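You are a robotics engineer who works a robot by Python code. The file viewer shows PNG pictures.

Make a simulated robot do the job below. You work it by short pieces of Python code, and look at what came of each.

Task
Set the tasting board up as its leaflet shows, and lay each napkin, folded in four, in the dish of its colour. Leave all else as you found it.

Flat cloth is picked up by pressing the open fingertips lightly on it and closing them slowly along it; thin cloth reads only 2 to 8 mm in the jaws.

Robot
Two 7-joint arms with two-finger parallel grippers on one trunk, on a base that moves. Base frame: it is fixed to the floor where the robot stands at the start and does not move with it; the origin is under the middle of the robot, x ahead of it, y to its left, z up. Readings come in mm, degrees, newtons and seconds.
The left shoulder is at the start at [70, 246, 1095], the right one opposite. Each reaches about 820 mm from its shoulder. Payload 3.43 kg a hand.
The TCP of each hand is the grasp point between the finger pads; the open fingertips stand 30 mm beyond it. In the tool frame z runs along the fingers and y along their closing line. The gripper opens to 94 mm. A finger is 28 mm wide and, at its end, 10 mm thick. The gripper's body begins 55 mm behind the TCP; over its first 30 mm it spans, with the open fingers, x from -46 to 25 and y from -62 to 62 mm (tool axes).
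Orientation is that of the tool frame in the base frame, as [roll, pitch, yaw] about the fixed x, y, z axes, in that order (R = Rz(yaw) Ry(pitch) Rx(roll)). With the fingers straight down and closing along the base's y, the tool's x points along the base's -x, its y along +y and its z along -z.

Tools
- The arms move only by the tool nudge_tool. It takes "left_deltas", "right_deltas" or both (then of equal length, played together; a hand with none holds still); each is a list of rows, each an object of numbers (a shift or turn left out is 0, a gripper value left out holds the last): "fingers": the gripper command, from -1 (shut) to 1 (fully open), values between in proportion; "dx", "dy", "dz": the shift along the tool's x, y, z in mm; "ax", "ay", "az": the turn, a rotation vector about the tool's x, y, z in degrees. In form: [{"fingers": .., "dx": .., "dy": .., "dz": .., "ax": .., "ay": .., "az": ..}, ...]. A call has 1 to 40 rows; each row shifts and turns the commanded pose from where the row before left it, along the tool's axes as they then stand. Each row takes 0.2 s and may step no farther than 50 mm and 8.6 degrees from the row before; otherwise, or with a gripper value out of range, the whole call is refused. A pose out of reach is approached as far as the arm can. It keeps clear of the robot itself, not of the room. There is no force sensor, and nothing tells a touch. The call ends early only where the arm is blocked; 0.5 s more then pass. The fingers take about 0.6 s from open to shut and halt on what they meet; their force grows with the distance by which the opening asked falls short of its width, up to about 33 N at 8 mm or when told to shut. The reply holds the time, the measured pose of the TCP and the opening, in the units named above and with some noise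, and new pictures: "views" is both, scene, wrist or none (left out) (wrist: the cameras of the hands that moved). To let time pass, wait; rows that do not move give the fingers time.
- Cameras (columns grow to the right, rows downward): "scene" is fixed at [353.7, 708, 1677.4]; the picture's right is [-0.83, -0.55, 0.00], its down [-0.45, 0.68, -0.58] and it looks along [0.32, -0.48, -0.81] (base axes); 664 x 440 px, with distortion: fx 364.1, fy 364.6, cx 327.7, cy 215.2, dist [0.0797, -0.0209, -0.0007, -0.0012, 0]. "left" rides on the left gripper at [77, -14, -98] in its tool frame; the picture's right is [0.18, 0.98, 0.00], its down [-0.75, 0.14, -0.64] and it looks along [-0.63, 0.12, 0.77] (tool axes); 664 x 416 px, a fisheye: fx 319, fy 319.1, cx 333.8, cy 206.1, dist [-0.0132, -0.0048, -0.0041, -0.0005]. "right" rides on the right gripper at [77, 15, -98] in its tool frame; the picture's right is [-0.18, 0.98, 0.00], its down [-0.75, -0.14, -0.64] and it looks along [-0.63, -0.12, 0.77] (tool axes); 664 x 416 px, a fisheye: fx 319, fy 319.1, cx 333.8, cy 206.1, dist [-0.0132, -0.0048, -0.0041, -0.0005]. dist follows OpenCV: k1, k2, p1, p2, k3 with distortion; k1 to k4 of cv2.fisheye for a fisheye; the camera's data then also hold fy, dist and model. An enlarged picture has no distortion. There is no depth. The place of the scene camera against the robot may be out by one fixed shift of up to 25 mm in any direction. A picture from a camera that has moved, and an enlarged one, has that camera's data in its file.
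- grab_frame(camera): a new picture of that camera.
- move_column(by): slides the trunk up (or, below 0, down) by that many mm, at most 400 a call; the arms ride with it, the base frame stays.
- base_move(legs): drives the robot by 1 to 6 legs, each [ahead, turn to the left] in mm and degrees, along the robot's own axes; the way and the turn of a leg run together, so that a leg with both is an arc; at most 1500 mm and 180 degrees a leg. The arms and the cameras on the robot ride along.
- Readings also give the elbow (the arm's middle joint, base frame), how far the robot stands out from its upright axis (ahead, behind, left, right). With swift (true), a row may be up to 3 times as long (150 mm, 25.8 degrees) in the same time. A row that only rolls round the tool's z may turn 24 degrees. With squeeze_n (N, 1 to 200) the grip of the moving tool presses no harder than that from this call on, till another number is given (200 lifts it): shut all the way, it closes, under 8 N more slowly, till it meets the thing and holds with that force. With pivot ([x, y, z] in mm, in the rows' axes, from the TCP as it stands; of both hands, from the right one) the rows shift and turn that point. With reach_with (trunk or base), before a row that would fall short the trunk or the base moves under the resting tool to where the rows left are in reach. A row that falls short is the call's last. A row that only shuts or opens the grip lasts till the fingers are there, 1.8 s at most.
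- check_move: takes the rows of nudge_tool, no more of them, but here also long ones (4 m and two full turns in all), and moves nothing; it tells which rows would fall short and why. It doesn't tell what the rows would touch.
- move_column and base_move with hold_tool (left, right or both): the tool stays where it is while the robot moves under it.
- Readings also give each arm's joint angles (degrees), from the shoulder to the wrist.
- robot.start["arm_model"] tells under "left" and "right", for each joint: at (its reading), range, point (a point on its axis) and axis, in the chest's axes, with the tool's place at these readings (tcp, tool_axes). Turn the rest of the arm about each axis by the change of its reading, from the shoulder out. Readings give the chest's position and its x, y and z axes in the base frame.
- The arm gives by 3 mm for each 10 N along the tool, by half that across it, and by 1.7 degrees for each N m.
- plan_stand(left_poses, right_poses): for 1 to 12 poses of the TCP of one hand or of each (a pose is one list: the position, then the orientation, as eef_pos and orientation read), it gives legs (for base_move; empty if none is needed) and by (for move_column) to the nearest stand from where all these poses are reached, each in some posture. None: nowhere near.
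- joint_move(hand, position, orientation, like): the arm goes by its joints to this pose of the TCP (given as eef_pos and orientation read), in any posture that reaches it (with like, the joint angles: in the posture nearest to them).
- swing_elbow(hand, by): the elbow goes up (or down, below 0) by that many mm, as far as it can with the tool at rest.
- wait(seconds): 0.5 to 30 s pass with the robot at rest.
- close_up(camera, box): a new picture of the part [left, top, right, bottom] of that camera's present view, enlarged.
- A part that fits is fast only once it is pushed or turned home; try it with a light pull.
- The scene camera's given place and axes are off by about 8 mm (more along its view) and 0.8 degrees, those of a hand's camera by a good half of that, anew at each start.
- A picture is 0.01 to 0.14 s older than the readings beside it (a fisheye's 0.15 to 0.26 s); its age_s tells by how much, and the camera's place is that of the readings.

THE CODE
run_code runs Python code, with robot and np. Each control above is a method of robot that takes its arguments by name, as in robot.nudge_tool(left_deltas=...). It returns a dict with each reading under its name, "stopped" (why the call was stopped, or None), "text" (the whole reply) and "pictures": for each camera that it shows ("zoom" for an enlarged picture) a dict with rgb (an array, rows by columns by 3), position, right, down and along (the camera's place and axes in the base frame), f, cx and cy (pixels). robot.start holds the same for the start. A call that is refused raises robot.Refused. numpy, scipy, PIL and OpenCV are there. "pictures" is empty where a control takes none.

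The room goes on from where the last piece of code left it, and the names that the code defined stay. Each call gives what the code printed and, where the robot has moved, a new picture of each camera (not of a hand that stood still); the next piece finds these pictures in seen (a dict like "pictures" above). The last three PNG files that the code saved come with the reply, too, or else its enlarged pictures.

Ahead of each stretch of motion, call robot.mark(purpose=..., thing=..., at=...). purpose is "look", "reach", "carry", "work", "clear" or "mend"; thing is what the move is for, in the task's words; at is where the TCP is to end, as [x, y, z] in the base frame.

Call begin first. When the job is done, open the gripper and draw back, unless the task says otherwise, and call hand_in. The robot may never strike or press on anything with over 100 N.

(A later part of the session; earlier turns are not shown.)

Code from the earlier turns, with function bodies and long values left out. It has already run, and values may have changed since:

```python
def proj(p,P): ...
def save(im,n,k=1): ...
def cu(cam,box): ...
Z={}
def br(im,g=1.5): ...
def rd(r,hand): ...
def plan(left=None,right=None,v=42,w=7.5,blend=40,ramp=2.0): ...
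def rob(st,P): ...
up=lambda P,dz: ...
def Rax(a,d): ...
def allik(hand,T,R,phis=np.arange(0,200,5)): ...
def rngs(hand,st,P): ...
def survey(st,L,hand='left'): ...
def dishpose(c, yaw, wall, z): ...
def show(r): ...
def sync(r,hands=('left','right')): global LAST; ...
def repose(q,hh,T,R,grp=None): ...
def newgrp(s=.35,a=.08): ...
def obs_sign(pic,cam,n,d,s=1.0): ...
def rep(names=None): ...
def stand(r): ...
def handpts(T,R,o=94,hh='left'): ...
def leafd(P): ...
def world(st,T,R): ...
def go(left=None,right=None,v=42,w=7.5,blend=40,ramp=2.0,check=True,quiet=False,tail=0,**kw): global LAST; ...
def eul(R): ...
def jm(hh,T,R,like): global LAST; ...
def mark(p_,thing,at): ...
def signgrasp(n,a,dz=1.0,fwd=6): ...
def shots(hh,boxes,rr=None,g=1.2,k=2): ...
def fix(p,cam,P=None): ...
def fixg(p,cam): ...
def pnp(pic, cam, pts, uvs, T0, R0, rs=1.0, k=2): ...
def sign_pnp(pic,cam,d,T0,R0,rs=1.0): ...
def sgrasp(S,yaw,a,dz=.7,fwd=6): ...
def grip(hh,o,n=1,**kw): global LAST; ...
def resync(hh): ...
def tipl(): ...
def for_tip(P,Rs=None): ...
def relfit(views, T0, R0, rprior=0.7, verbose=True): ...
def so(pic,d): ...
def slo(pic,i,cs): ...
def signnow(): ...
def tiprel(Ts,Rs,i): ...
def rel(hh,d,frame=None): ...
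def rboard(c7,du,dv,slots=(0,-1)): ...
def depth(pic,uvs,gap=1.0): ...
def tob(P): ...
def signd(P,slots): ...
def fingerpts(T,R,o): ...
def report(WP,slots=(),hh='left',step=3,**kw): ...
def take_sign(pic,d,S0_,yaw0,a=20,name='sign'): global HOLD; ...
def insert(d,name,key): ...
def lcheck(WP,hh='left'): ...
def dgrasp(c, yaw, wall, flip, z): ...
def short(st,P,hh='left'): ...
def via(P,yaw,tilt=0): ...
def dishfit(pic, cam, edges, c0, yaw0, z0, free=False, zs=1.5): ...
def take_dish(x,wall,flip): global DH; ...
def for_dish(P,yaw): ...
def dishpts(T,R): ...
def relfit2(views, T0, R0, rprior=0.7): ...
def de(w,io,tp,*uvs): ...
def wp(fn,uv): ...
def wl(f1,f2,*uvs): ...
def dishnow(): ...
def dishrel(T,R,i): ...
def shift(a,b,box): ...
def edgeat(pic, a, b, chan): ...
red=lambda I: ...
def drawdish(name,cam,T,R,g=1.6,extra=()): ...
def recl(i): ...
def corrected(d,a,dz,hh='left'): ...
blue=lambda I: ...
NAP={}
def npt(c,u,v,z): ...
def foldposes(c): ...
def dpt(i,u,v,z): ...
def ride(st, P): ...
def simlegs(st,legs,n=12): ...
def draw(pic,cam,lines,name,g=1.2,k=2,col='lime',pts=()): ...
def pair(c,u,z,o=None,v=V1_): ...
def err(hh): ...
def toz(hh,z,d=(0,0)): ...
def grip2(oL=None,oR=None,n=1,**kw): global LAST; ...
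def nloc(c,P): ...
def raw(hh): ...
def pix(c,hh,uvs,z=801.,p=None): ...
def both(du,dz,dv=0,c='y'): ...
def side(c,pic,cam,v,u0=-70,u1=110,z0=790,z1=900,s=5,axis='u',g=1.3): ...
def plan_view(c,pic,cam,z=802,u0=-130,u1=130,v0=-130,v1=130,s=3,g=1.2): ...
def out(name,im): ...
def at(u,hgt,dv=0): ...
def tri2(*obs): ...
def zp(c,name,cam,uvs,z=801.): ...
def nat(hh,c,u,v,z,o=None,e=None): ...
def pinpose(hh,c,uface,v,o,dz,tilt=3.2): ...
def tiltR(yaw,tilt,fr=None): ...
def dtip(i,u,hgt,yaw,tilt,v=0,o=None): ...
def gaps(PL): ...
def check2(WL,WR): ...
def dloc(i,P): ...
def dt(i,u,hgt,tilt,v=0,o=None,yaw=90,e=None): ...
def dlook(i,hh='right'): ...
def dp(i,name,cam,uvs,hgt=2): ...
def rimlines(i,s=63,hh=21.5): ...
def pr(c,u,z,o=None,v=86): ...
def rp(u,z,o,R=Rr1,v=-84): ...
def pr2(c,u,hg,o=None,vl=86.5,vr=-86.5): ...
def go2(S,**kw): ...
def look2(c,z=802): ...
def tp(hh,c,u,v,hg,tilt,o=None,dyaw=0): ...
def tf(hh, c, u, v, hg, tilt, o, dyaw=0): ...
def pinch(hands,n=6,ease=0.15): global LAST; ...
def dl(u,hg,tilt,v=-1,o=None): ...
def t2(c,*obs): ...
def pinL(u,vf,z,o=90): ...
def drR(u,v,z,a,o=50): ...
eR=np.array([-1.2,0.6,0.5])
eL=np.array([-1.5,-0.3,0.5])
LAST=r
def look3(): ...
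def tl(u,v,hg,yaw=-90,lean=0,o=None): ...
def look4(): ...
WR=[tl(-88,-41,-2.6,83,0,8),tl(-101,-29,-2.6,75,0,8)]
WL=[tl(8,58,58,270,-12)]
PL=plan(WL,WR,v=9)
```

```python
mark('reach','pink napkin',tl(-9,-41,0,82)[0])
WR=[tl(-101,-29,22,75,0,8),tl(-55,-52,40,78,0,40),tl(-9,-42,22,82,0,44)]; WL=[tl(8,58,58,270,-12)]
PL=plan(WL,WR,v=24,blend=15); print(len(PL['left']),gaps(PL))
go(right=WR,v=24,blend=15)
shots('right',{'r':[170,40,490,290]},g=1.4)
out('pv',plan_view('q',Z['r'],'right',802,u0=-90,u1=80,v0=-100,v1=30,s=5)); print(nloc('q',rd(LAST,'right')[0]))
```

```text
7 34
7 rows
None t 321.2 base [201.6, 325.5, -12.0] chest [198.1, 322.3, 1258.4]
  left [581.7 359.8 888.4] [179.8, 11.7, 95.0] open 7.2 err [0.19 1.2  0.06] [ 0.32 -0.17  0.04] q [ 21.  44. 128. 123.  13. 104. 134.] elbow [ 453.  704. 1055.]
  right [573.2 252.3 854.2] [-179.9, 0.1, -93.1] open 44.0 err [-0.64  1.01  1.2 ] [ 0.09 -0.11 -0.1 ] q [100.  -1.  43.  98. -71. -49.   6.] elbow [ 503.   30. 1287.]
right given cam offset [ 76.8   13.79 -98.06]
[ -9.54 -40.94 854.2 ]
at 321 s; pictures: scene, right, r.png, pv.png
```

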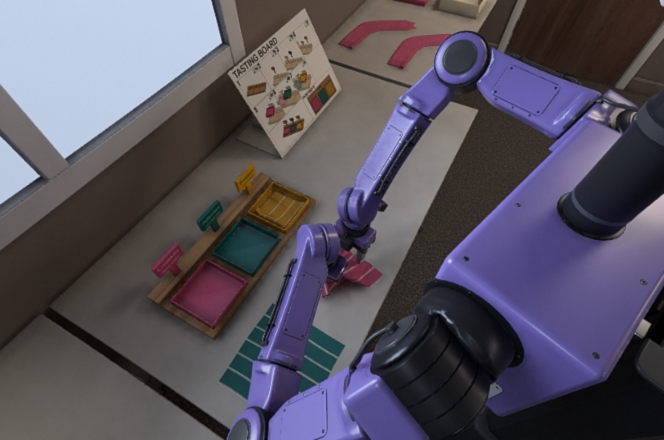

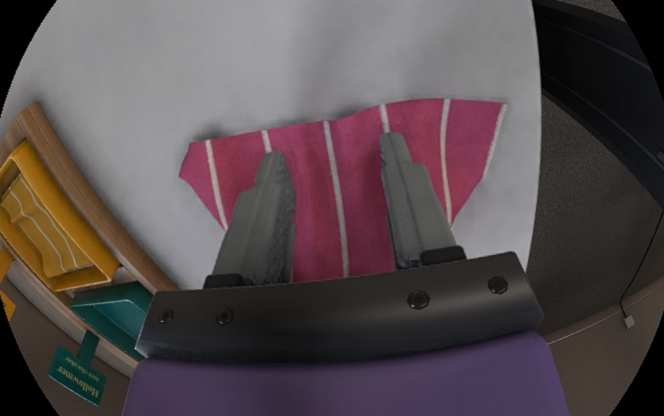

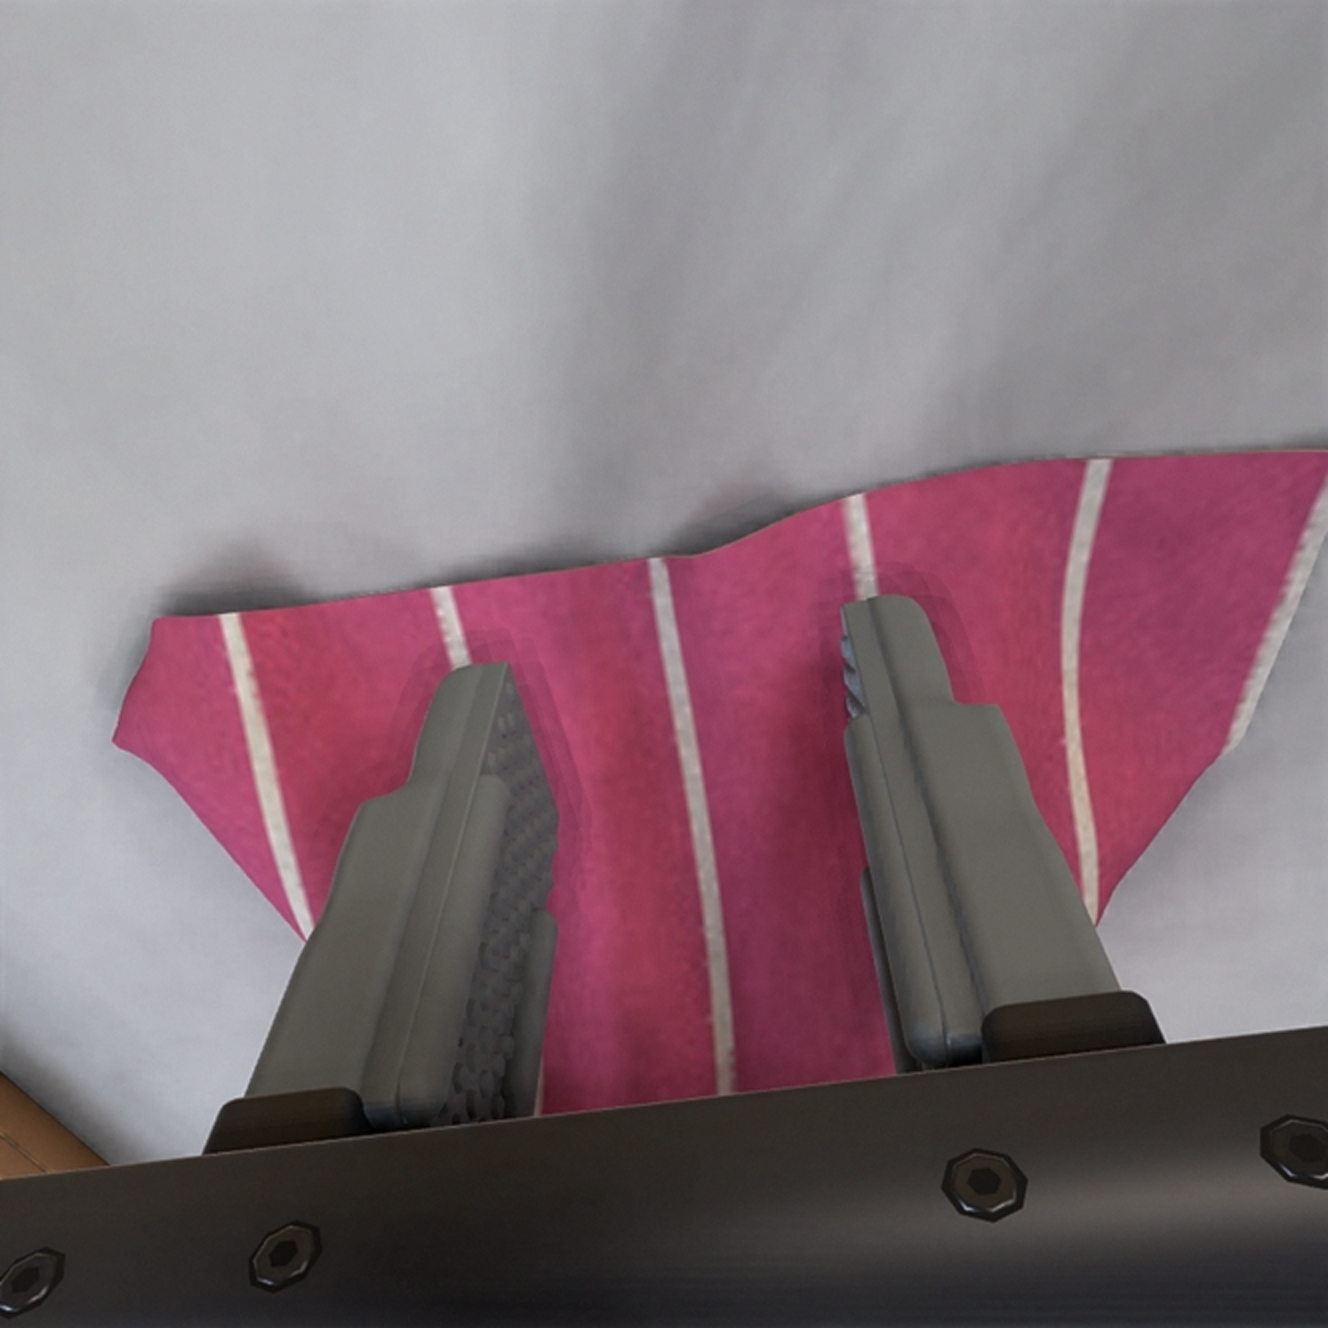

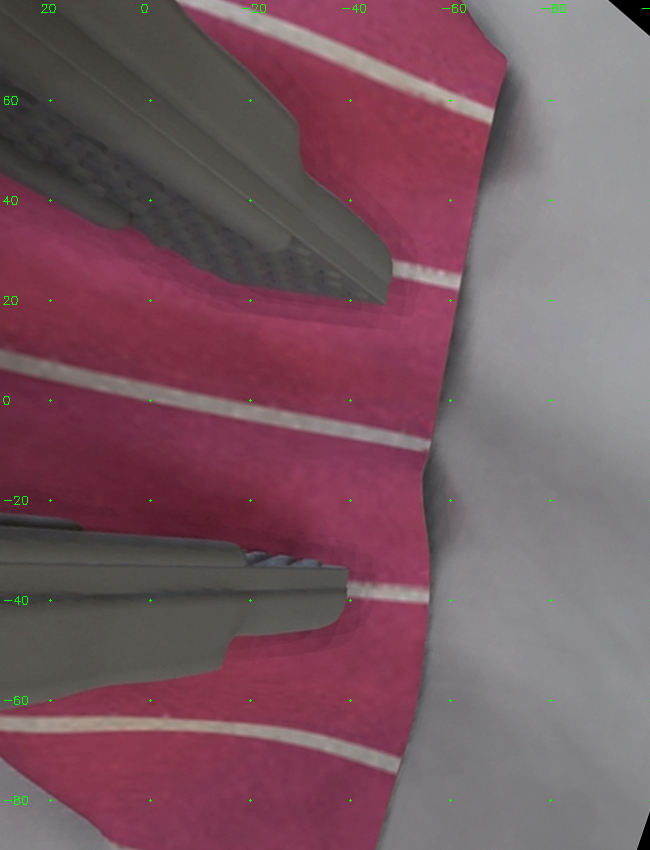

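```python
T,R,_=tl(-6,-42.5,-3.6,82)
go(right=[(T,R,44)],v=9)
pinch(['right'],n=6,ease=0.3)
shots('right',{'r':[170,40,490,290]},g=1.4)
out('pv',plan_view('q',Z['r'],'right',802,u0=-90,u1=80,v0=-100,v1=30,s=5)); print(nloc('q',rd(LAST,'right')[0]))
```

```text
5 rows
None t 322.6 base [201.6, 325.6, -12.0] chest [197.8, 321.1, 1259.5]
  left [580.9 359.6 888.7] [179.7, 11.7, 95.0] open 7.2 err [-0.61  1.    0.36] [ 0.32 -0.27  0.06] q [ 21.  44. 128. 123.  13. 104. 134.] elbow [ 453.  704. 1055.]
  right [577.5 252.  830.7] [-179.9, 0.1, -93.1] open 44.0 err [0.63 0.95 3.3 ] [ 0.09 -0.11 -0.1 ] q [ 97.  -3.  42.  94. -72. -48.   4.] elbow [ 507.   38. 1269.]
None t 325.6 base [201.6, 325.6, -12.0] chest [197.8, 322.3, 1262.9]
  left [581.2 359.7 888.6] [179.8, 11.7, 95.0] open 7.2 err [-0.31  1.1   0.26] [ 0.32 -0.17  0.04] q [ 20.  44. 128. 122.  13. 103. 134.] elbow [ 449.  706. 1058.]
  right [577.2 252.2 830.9] [-179.9, 0.2, -93.0] open 2.2 err [0.33 1.15 1.7 ] [ 0.19 -0.11 -0.  ] q [ 96.  -2.  42.  93. -73. -48.   5.] elbow [ 506.   36. 1269.]
right given cam offset [ 76.21  14.14 -98.89]
[ -5.57 -41.38 830.9 ]
at 326 s; pictures: scene, right, r.png, pv.png
```

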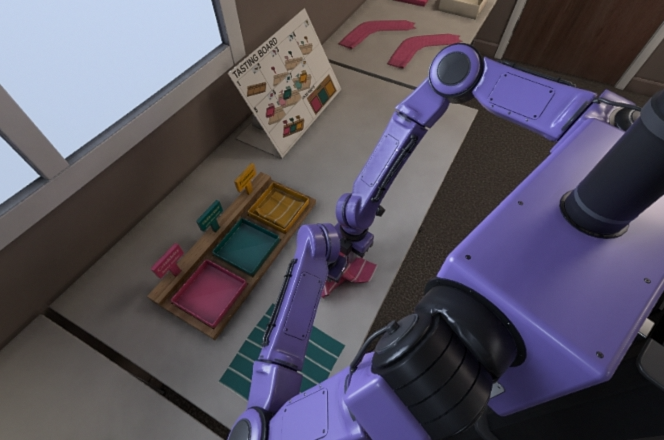

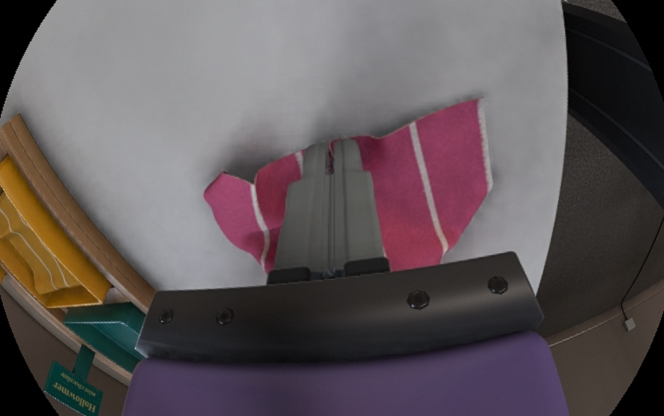

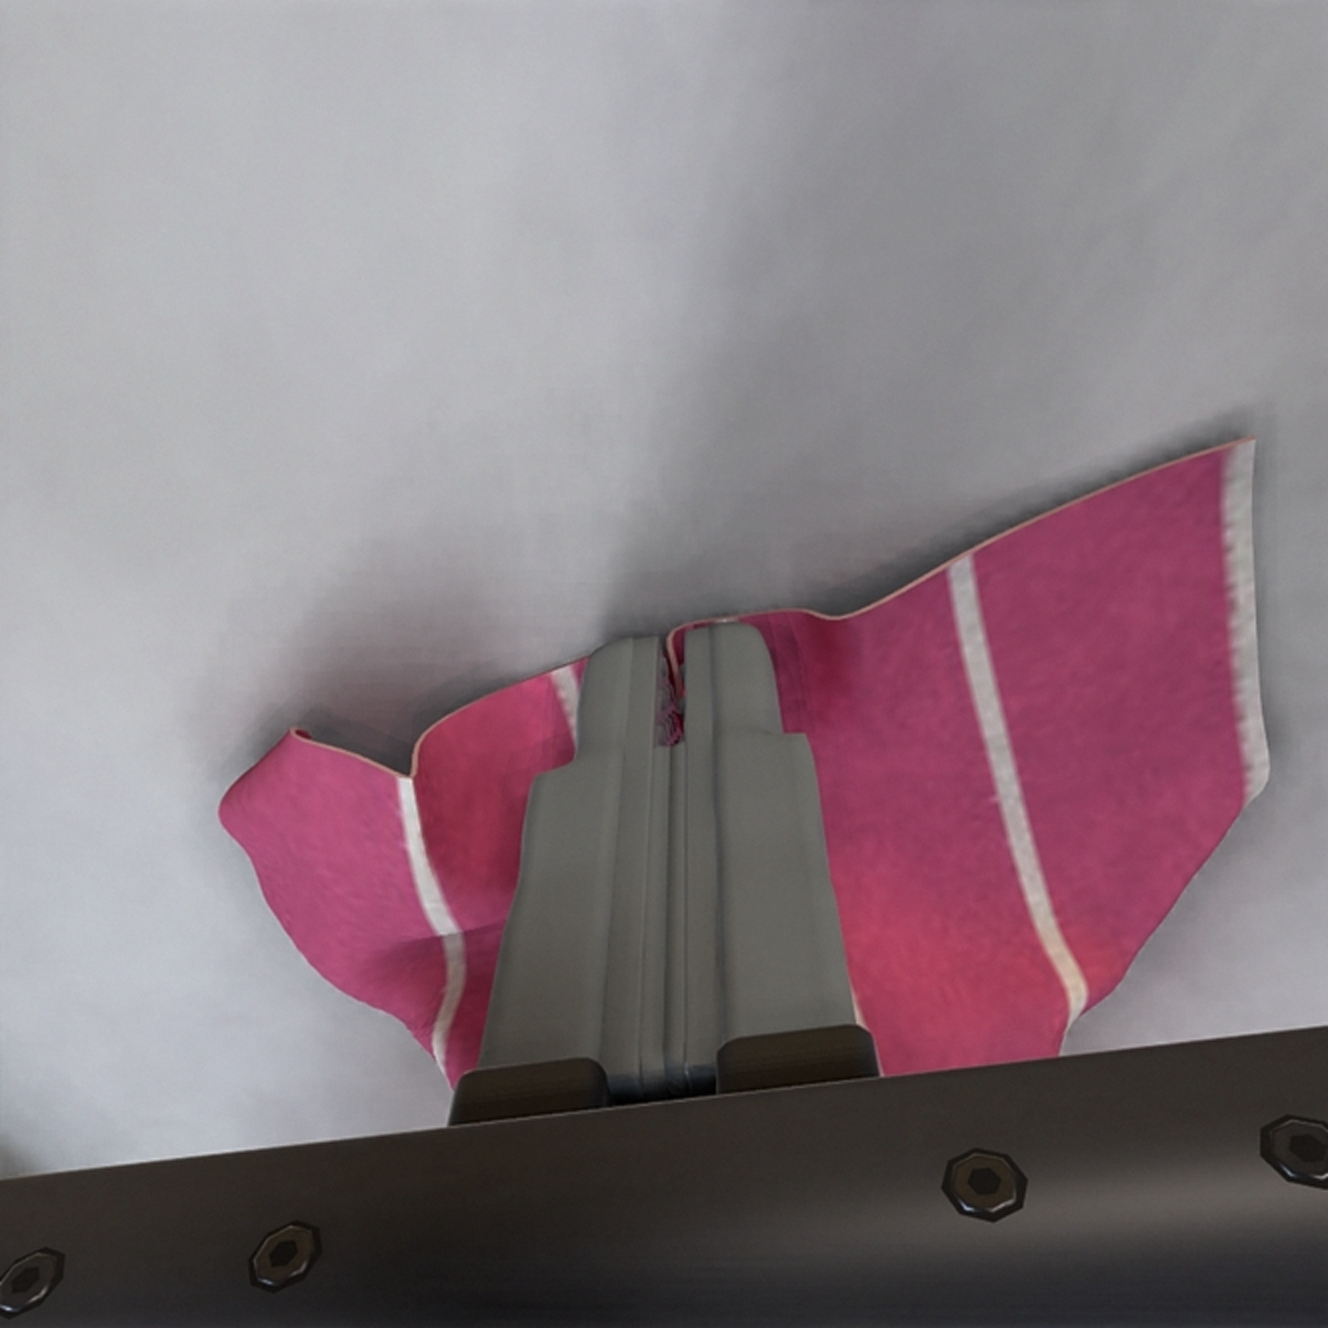

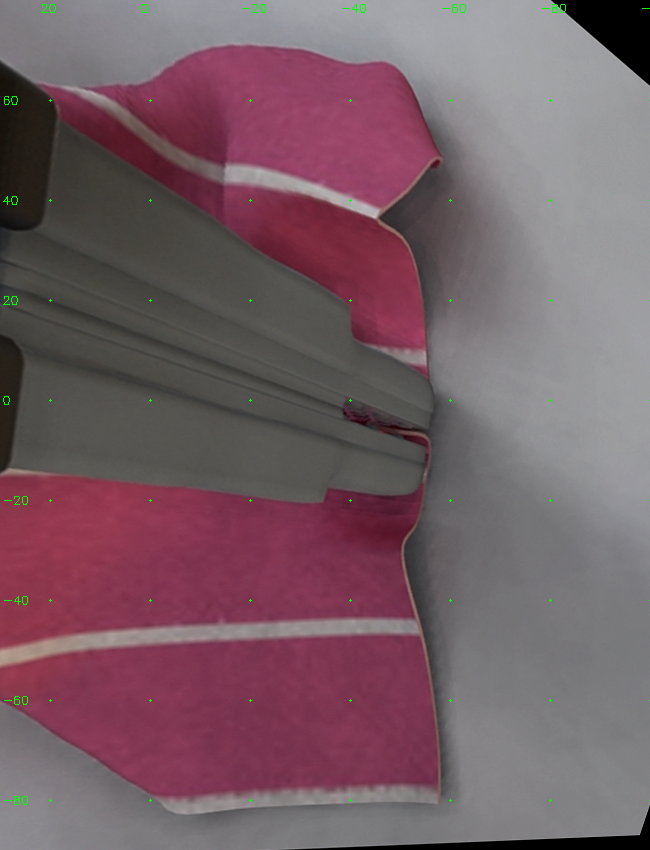

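```python
mark('work','pink napkin',tl(72,58,108,270)[0])
WL=[tl(10,58,70,270,-8),tl(25,58,108,270,-2),tl(72,58,108,270,0)]
WR=[tl(-2,-62,40,86),tl(25,-79,108,90),tl(72,-80,108,90)]
PL=plan(WL,WR,v=15,blend=20); print(len(PL['left']),gaps(PL),[round(np.linalg.norm(a[0]+a[1][:,2]*15-b[0]-b[1][:,2]*15)) for a,b in zip(PL['left'],PL['right'])])
```

```text
13 22 [121, 123, 126, 129, 131, 132, 134, 135, 137, 138, 138, 138, 138]
at 326 s; pictures: none, as the robot has not moved
```

```python
go(WL,WR,v=15,blend=20)
look4()
```

```text
13 rows
None t 328.7 base [201.6, 325.5, -12.0] chest [198.7, 321.3, 1259.2]
  left [645.5 359.4 939. ] [179.7, -0.1, 95.0] open 7.2 err [-0.31  1.43  0.  ] [ 0.13 -0.29 -0.  ] q [ 43.  39. 120. 112.  13. 123. 125.] elbow [ 521.  667. 1092.]
  right [657.9 221.1 940.3] [-179.9, 0.1, -85.0] open 2.2 err [0.06 0.61 1.3 ] [ 0.11 -0.09 -0.  ] q [105.   7.  51.  89. -54. -64. -18.] elbow [ 492.   -7. 1318.]
left given cam offset [ 74.35 -14.38 -98.05]
right given cam offset [ 76.97  13.11 -96.46]
at 329 s; pictures: scene, right, left, l2.png, r.png, sc.png
```

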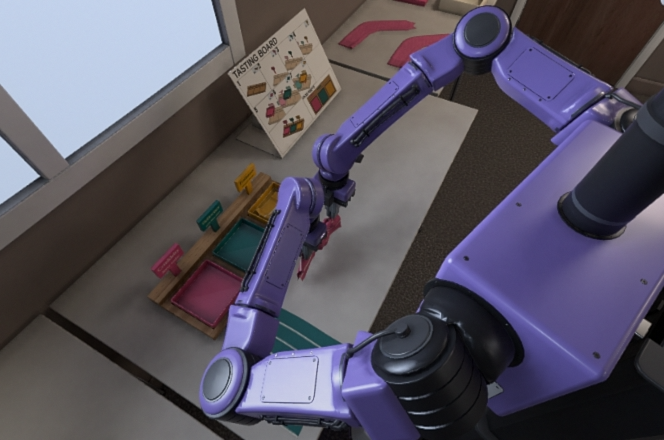

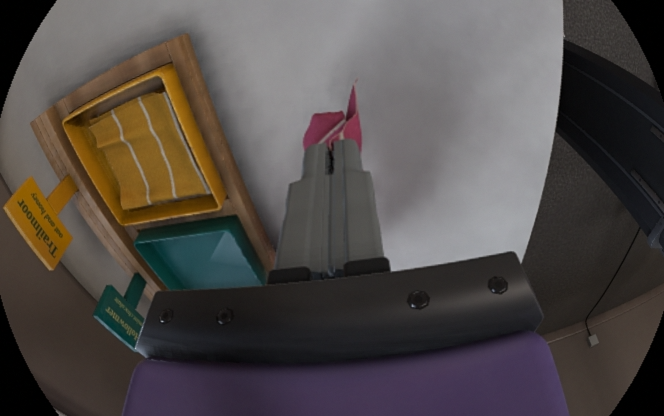

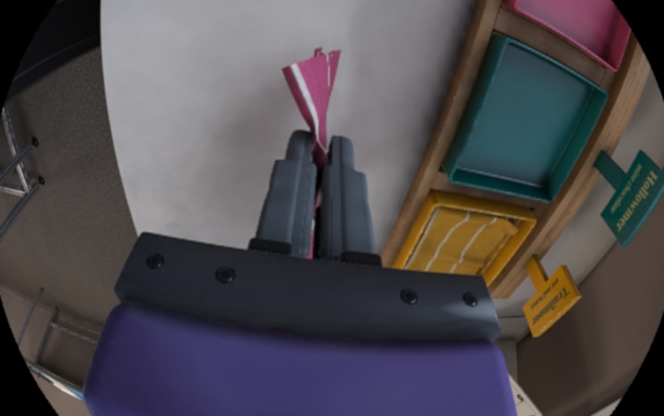

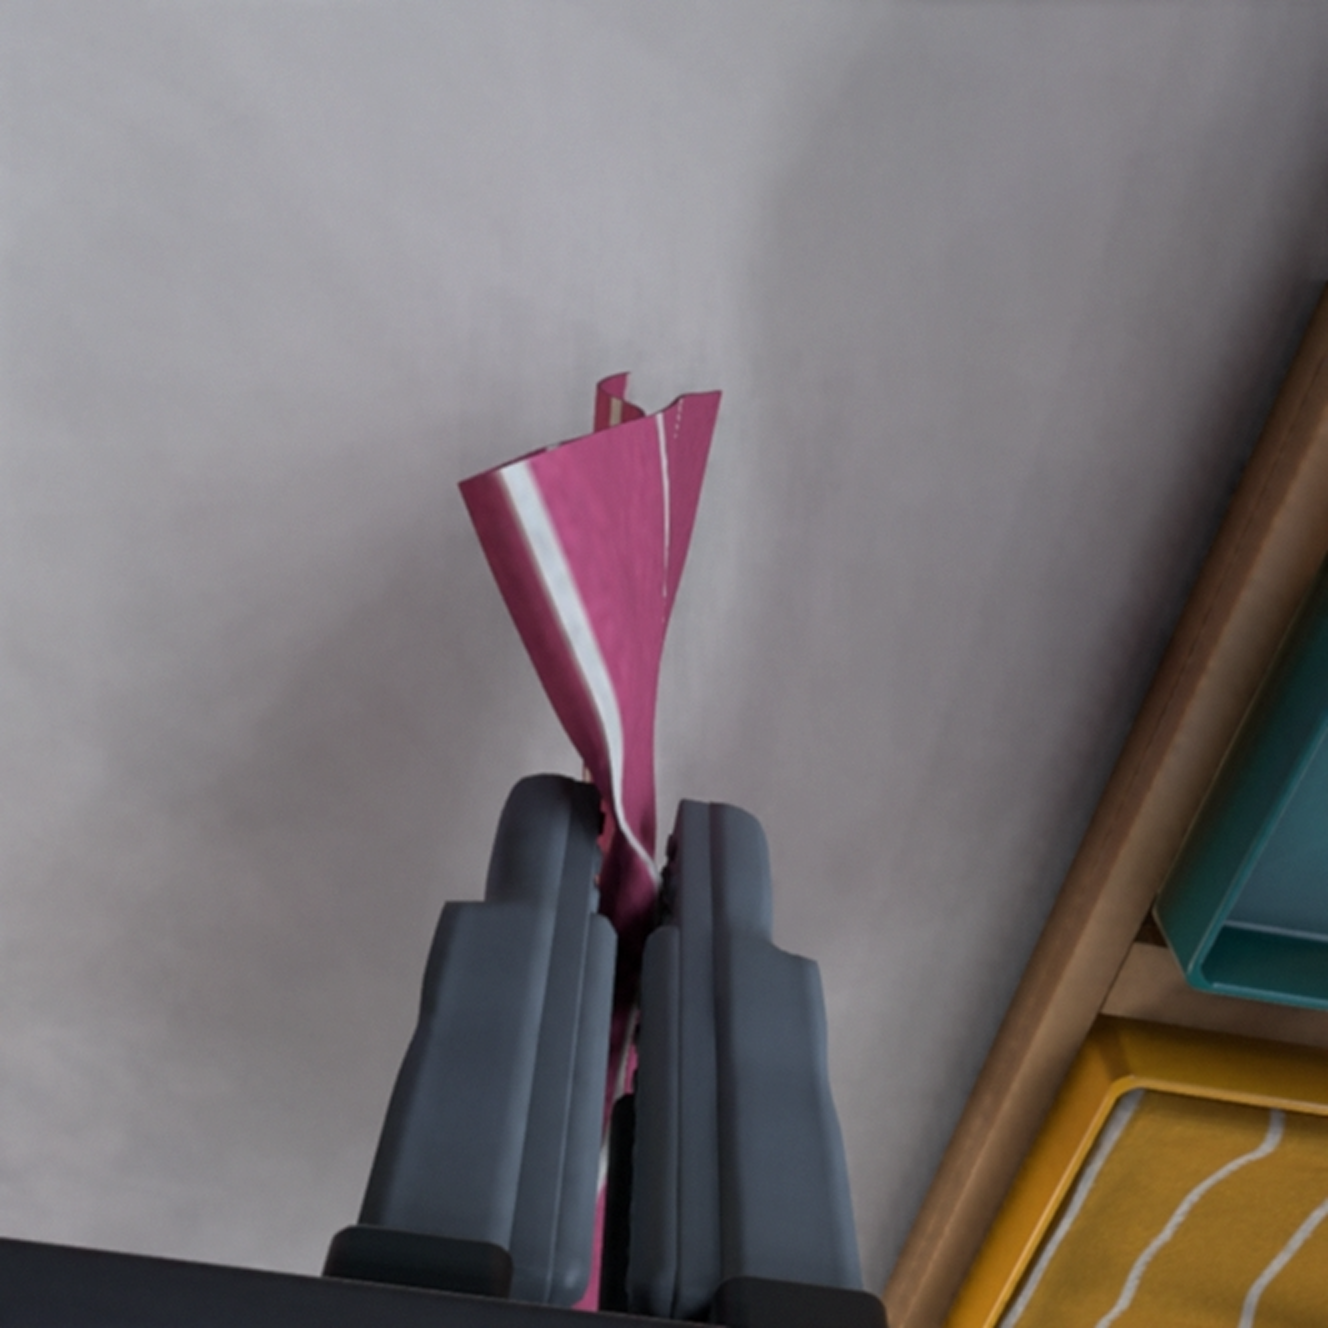

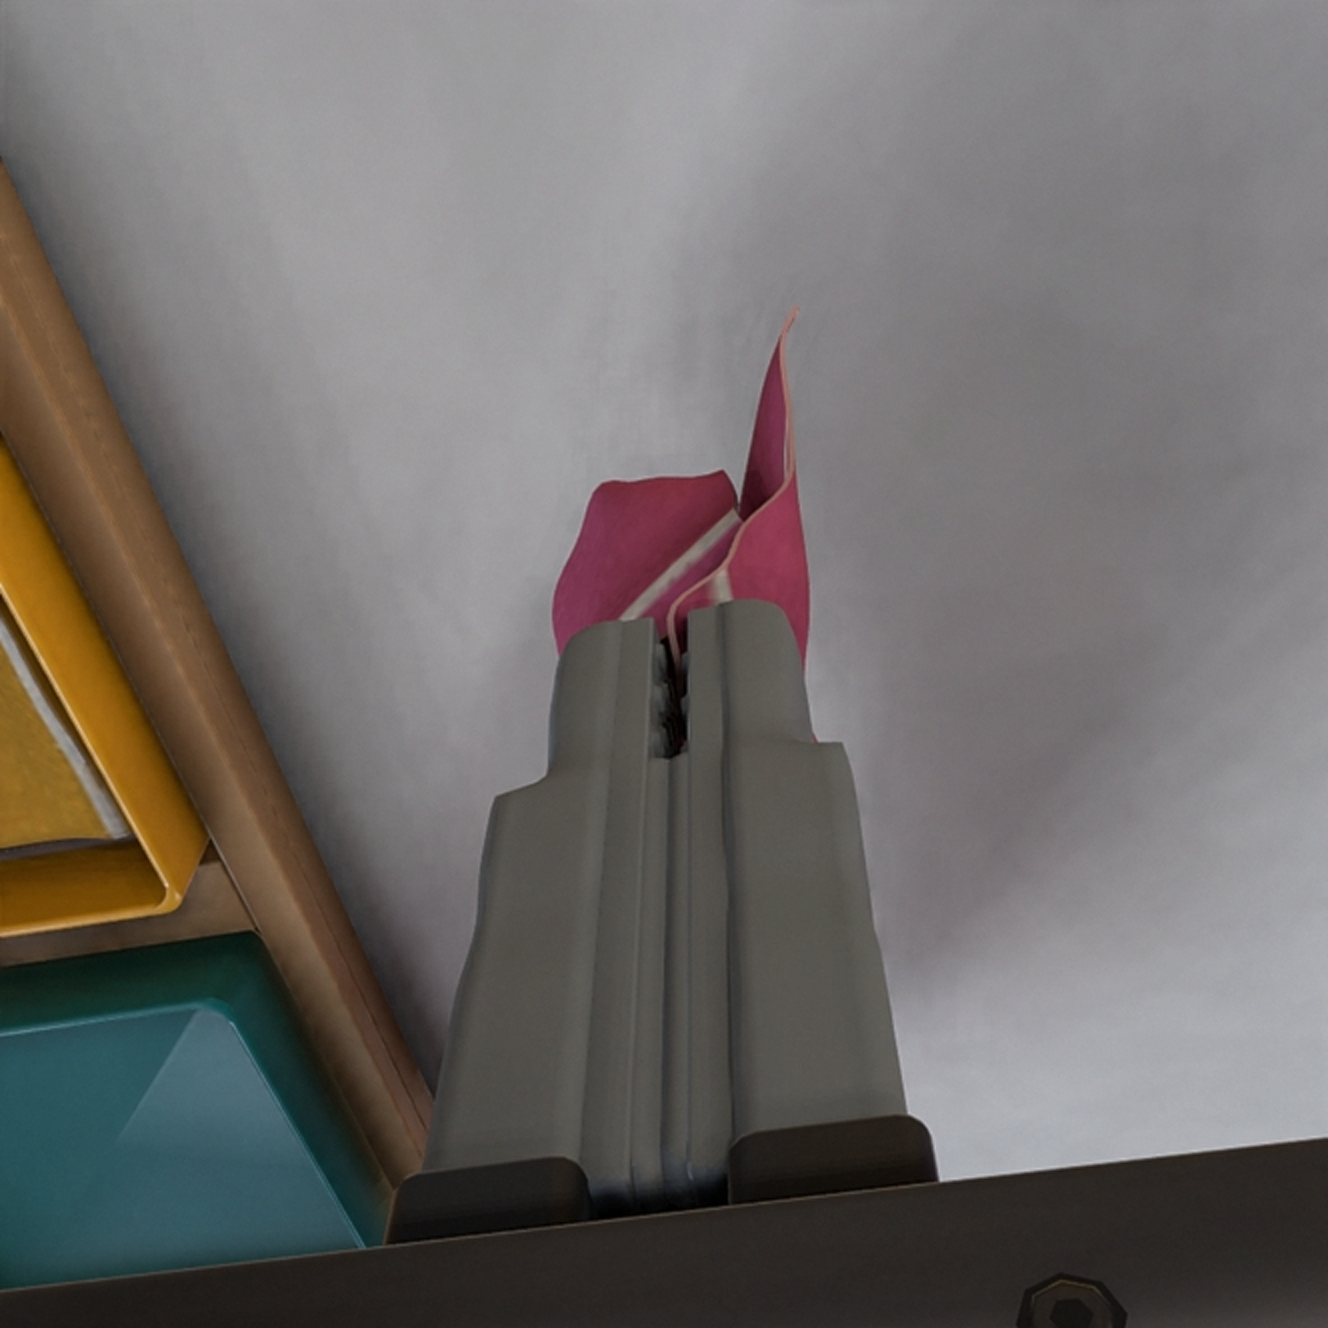

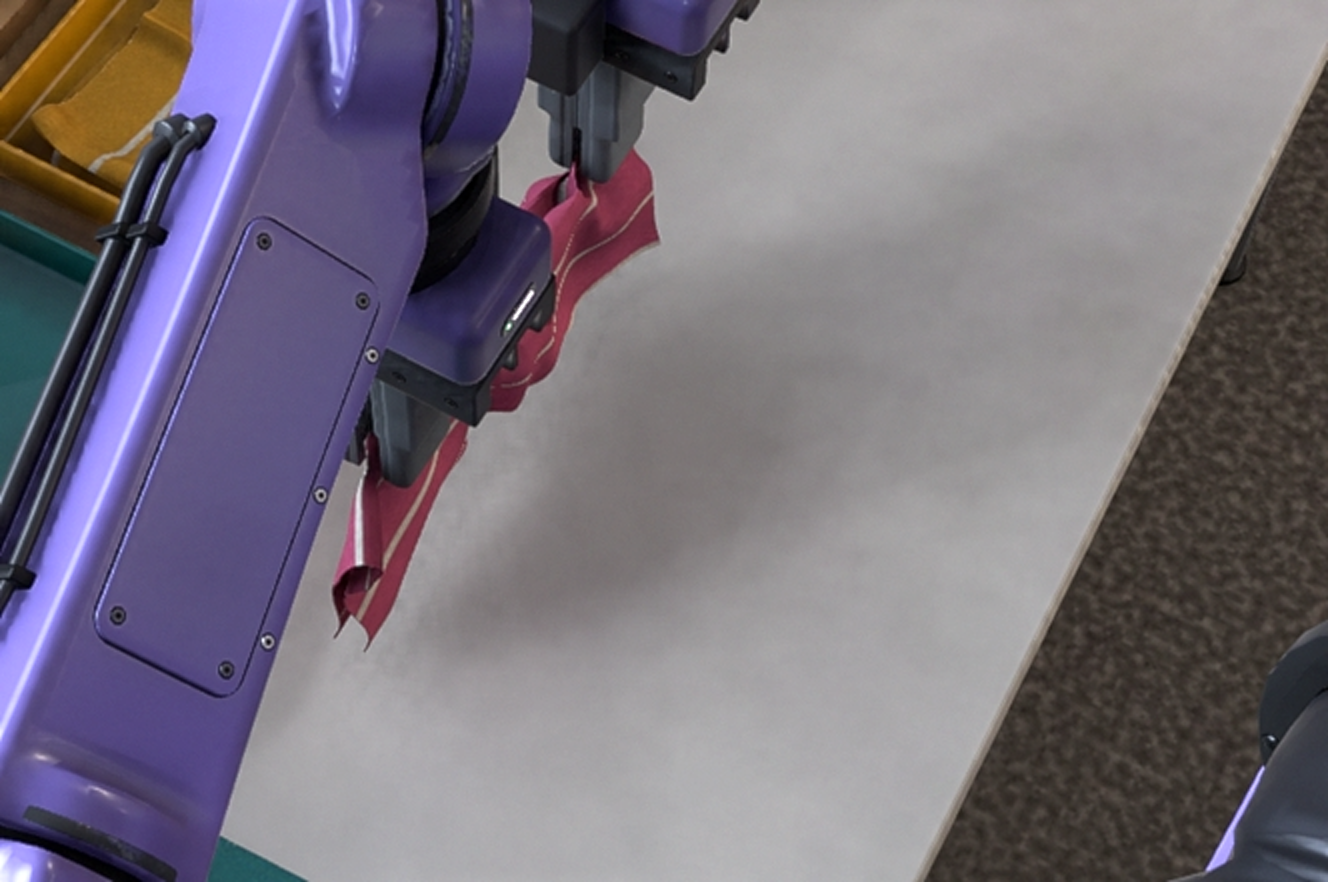

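```python
show(LAST); print(eL,eR,NAP)
for hh in('left','right'):
    T,R=rd(LAST,hh); print(hh,nloc('q',T+R[:,2]*30))
look4()
```

```text
None t 328.7 base [201.6, 325.5, -12.0] chest [198.7, 321.3, 1259.2]
  left [645.5 359.4 939. ] [179.7, -0.1, 95.0] open 7.2 err [-0.31  1.43  0.  ] [ 0.13 -0.29 -0.  ] q [ 43.  39. 120. 112.  13. 123. 125.] elbow [ 521.  667. 1092.]
  right [657.9 221.1 940.3] [-179.9, 0.1, -85.0] open 2.2 err [0.06 0.61 1.3 ] [ 0.11 -0.09 -0.  ] q [105.   7.  51.  89. -54. -64. -18.] elbow [ 492.   -7. 1318.]
[-1.5 -0.3  0.5] [-1.2  0.6  0.5] {'y': (array([602.22, 101.23]), np.float64(4.8217092025040795)), 'p': (array([579.37, 333.89]), np.float64(4.93216651056517)), 't': (array([556.84, 566.26]), np.float64(4.899420000879527)), 'dy': (array([837.72, 240.82]), np.float64(5.545471323001257)), 'dt': (array([823.08, 391.59]), np.float64(5.545471323001257)), 'dp': (array([808.44, 542.36]), np.float64(5.545471323001257)), 'p2': (array([539.04, 335.93]), np.float64(10.23216651056517)), 'p3': (array([549.72, 288.07]), np.float64(11.23216651056517)), 'q': (array([579.14, 293.91]), 5.0)}
left [ 71.97  59.51 909.  ]
right [ 72.17 -79.35 910.3 ]
left given cam offset [ 74.35 -14.38 -98.15]
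right given cam offset [ 76.97  13.11 -96.46]
at 329 s; pictures: l2.png, r.png, sc.png
```

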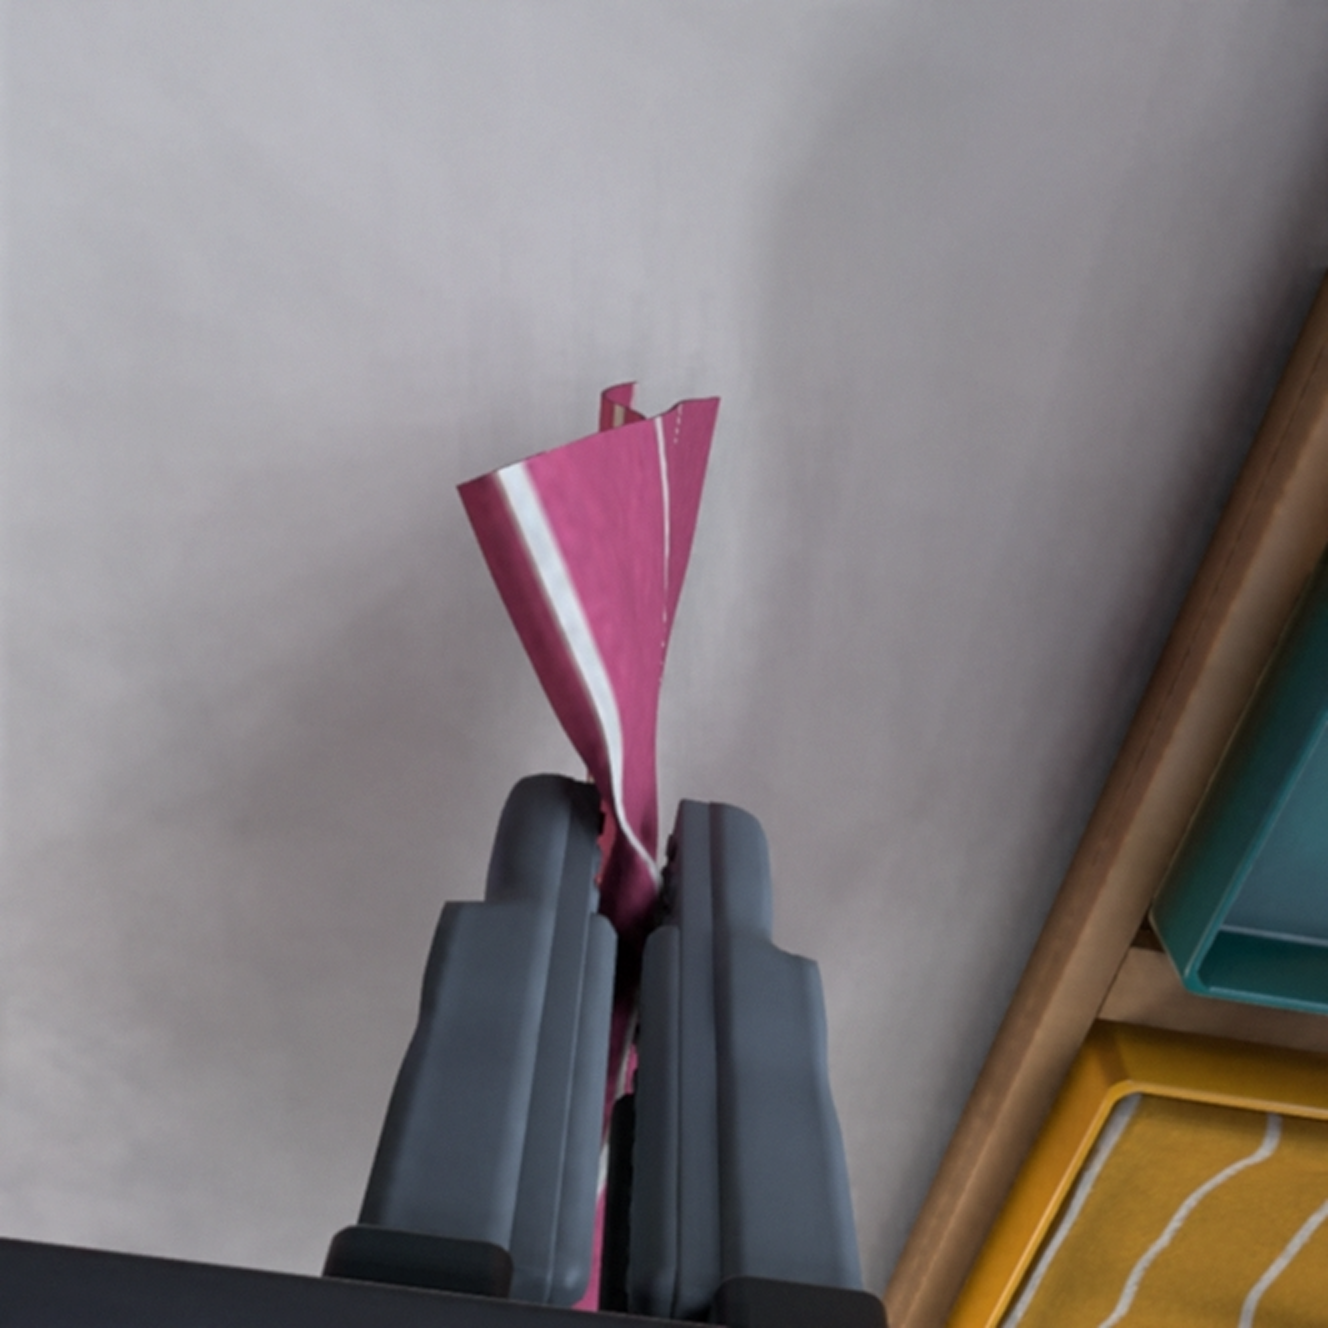

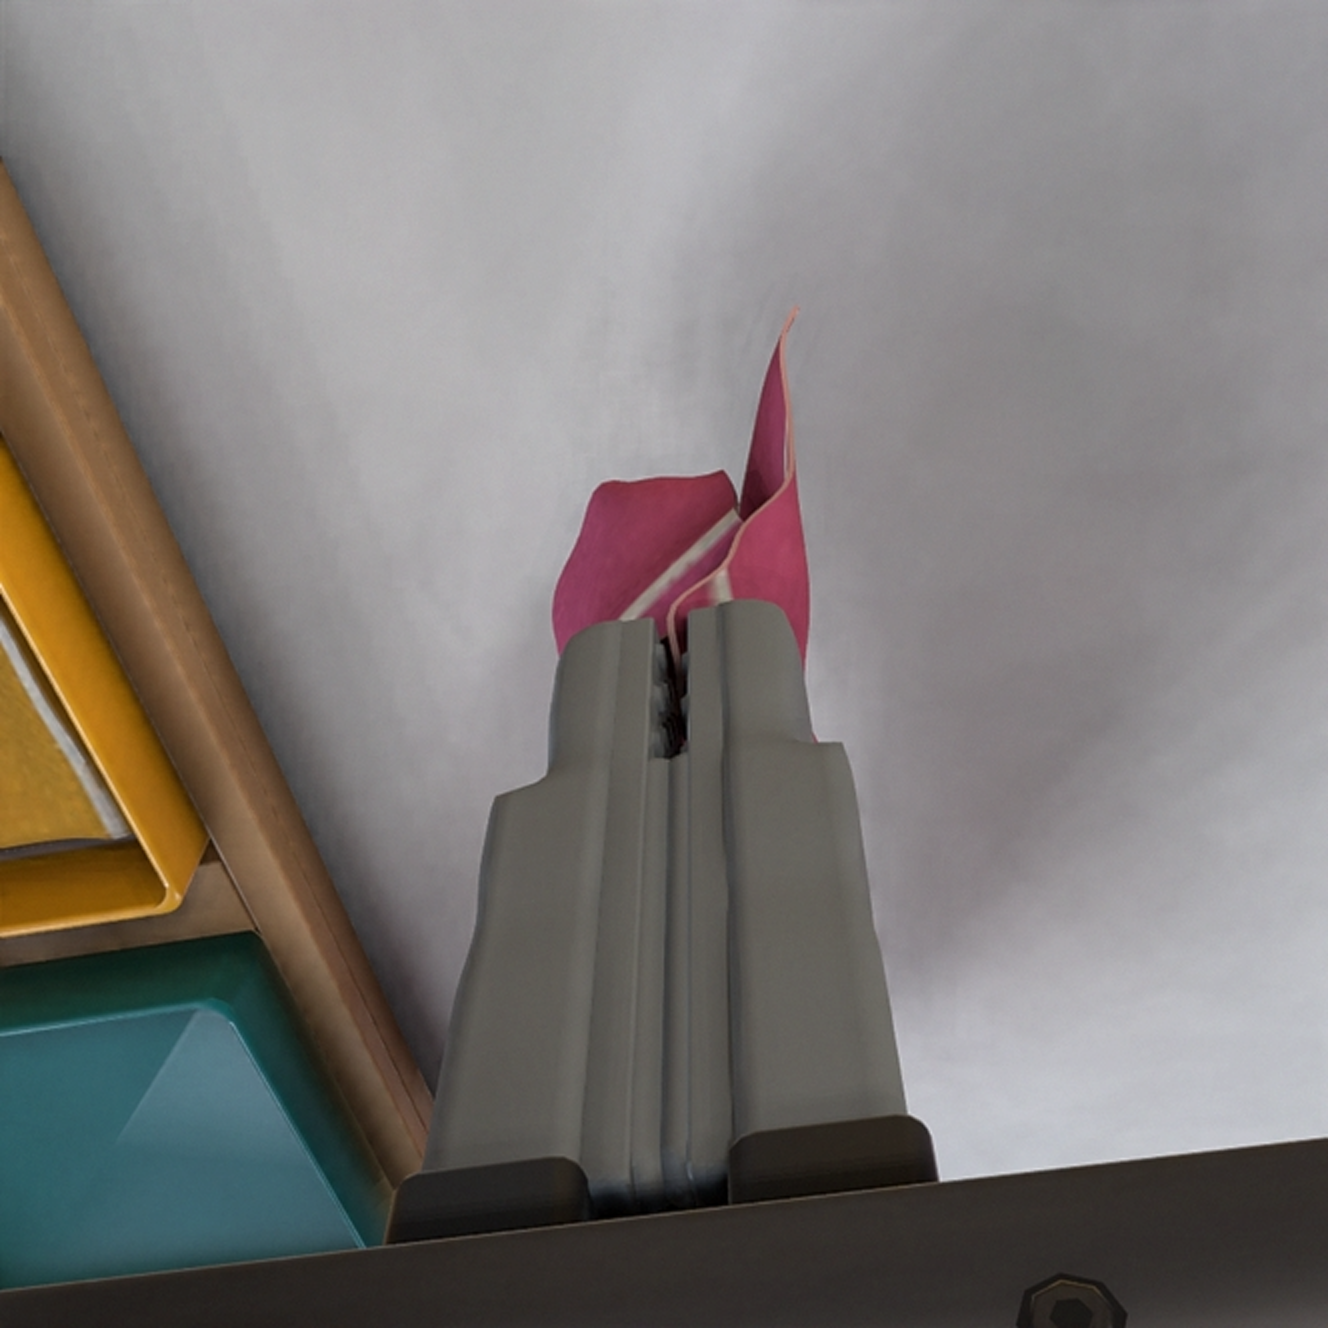

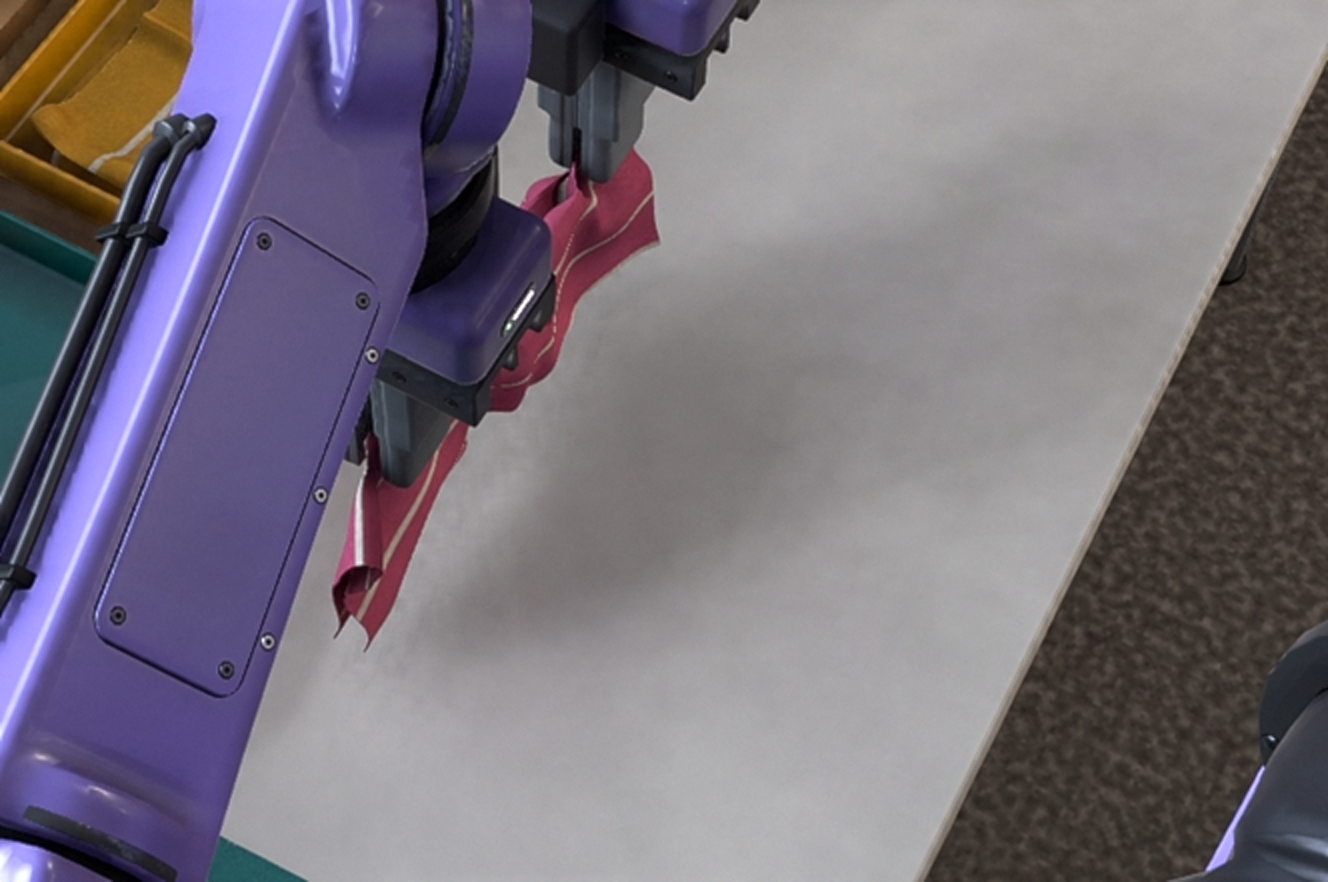

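```python
shots('right',{'r':[285,85,385,185]},g=1.6)
u=proj(fix(seen['scene'],'scene'),npt('q',72,-70,870)[None])[0]
Z['sc']=cu('scene',[int(u[0]-30),int(u[1]-30),int(u[0]+30),int(u[1]+30)]); save(br(Z['sc']['rgb'],1.6),'sc.png',2)
```

```text
right given cam offset [ 76.97  13.11 -96.46]
at 329 s; pictures: r.png, sc.png
```

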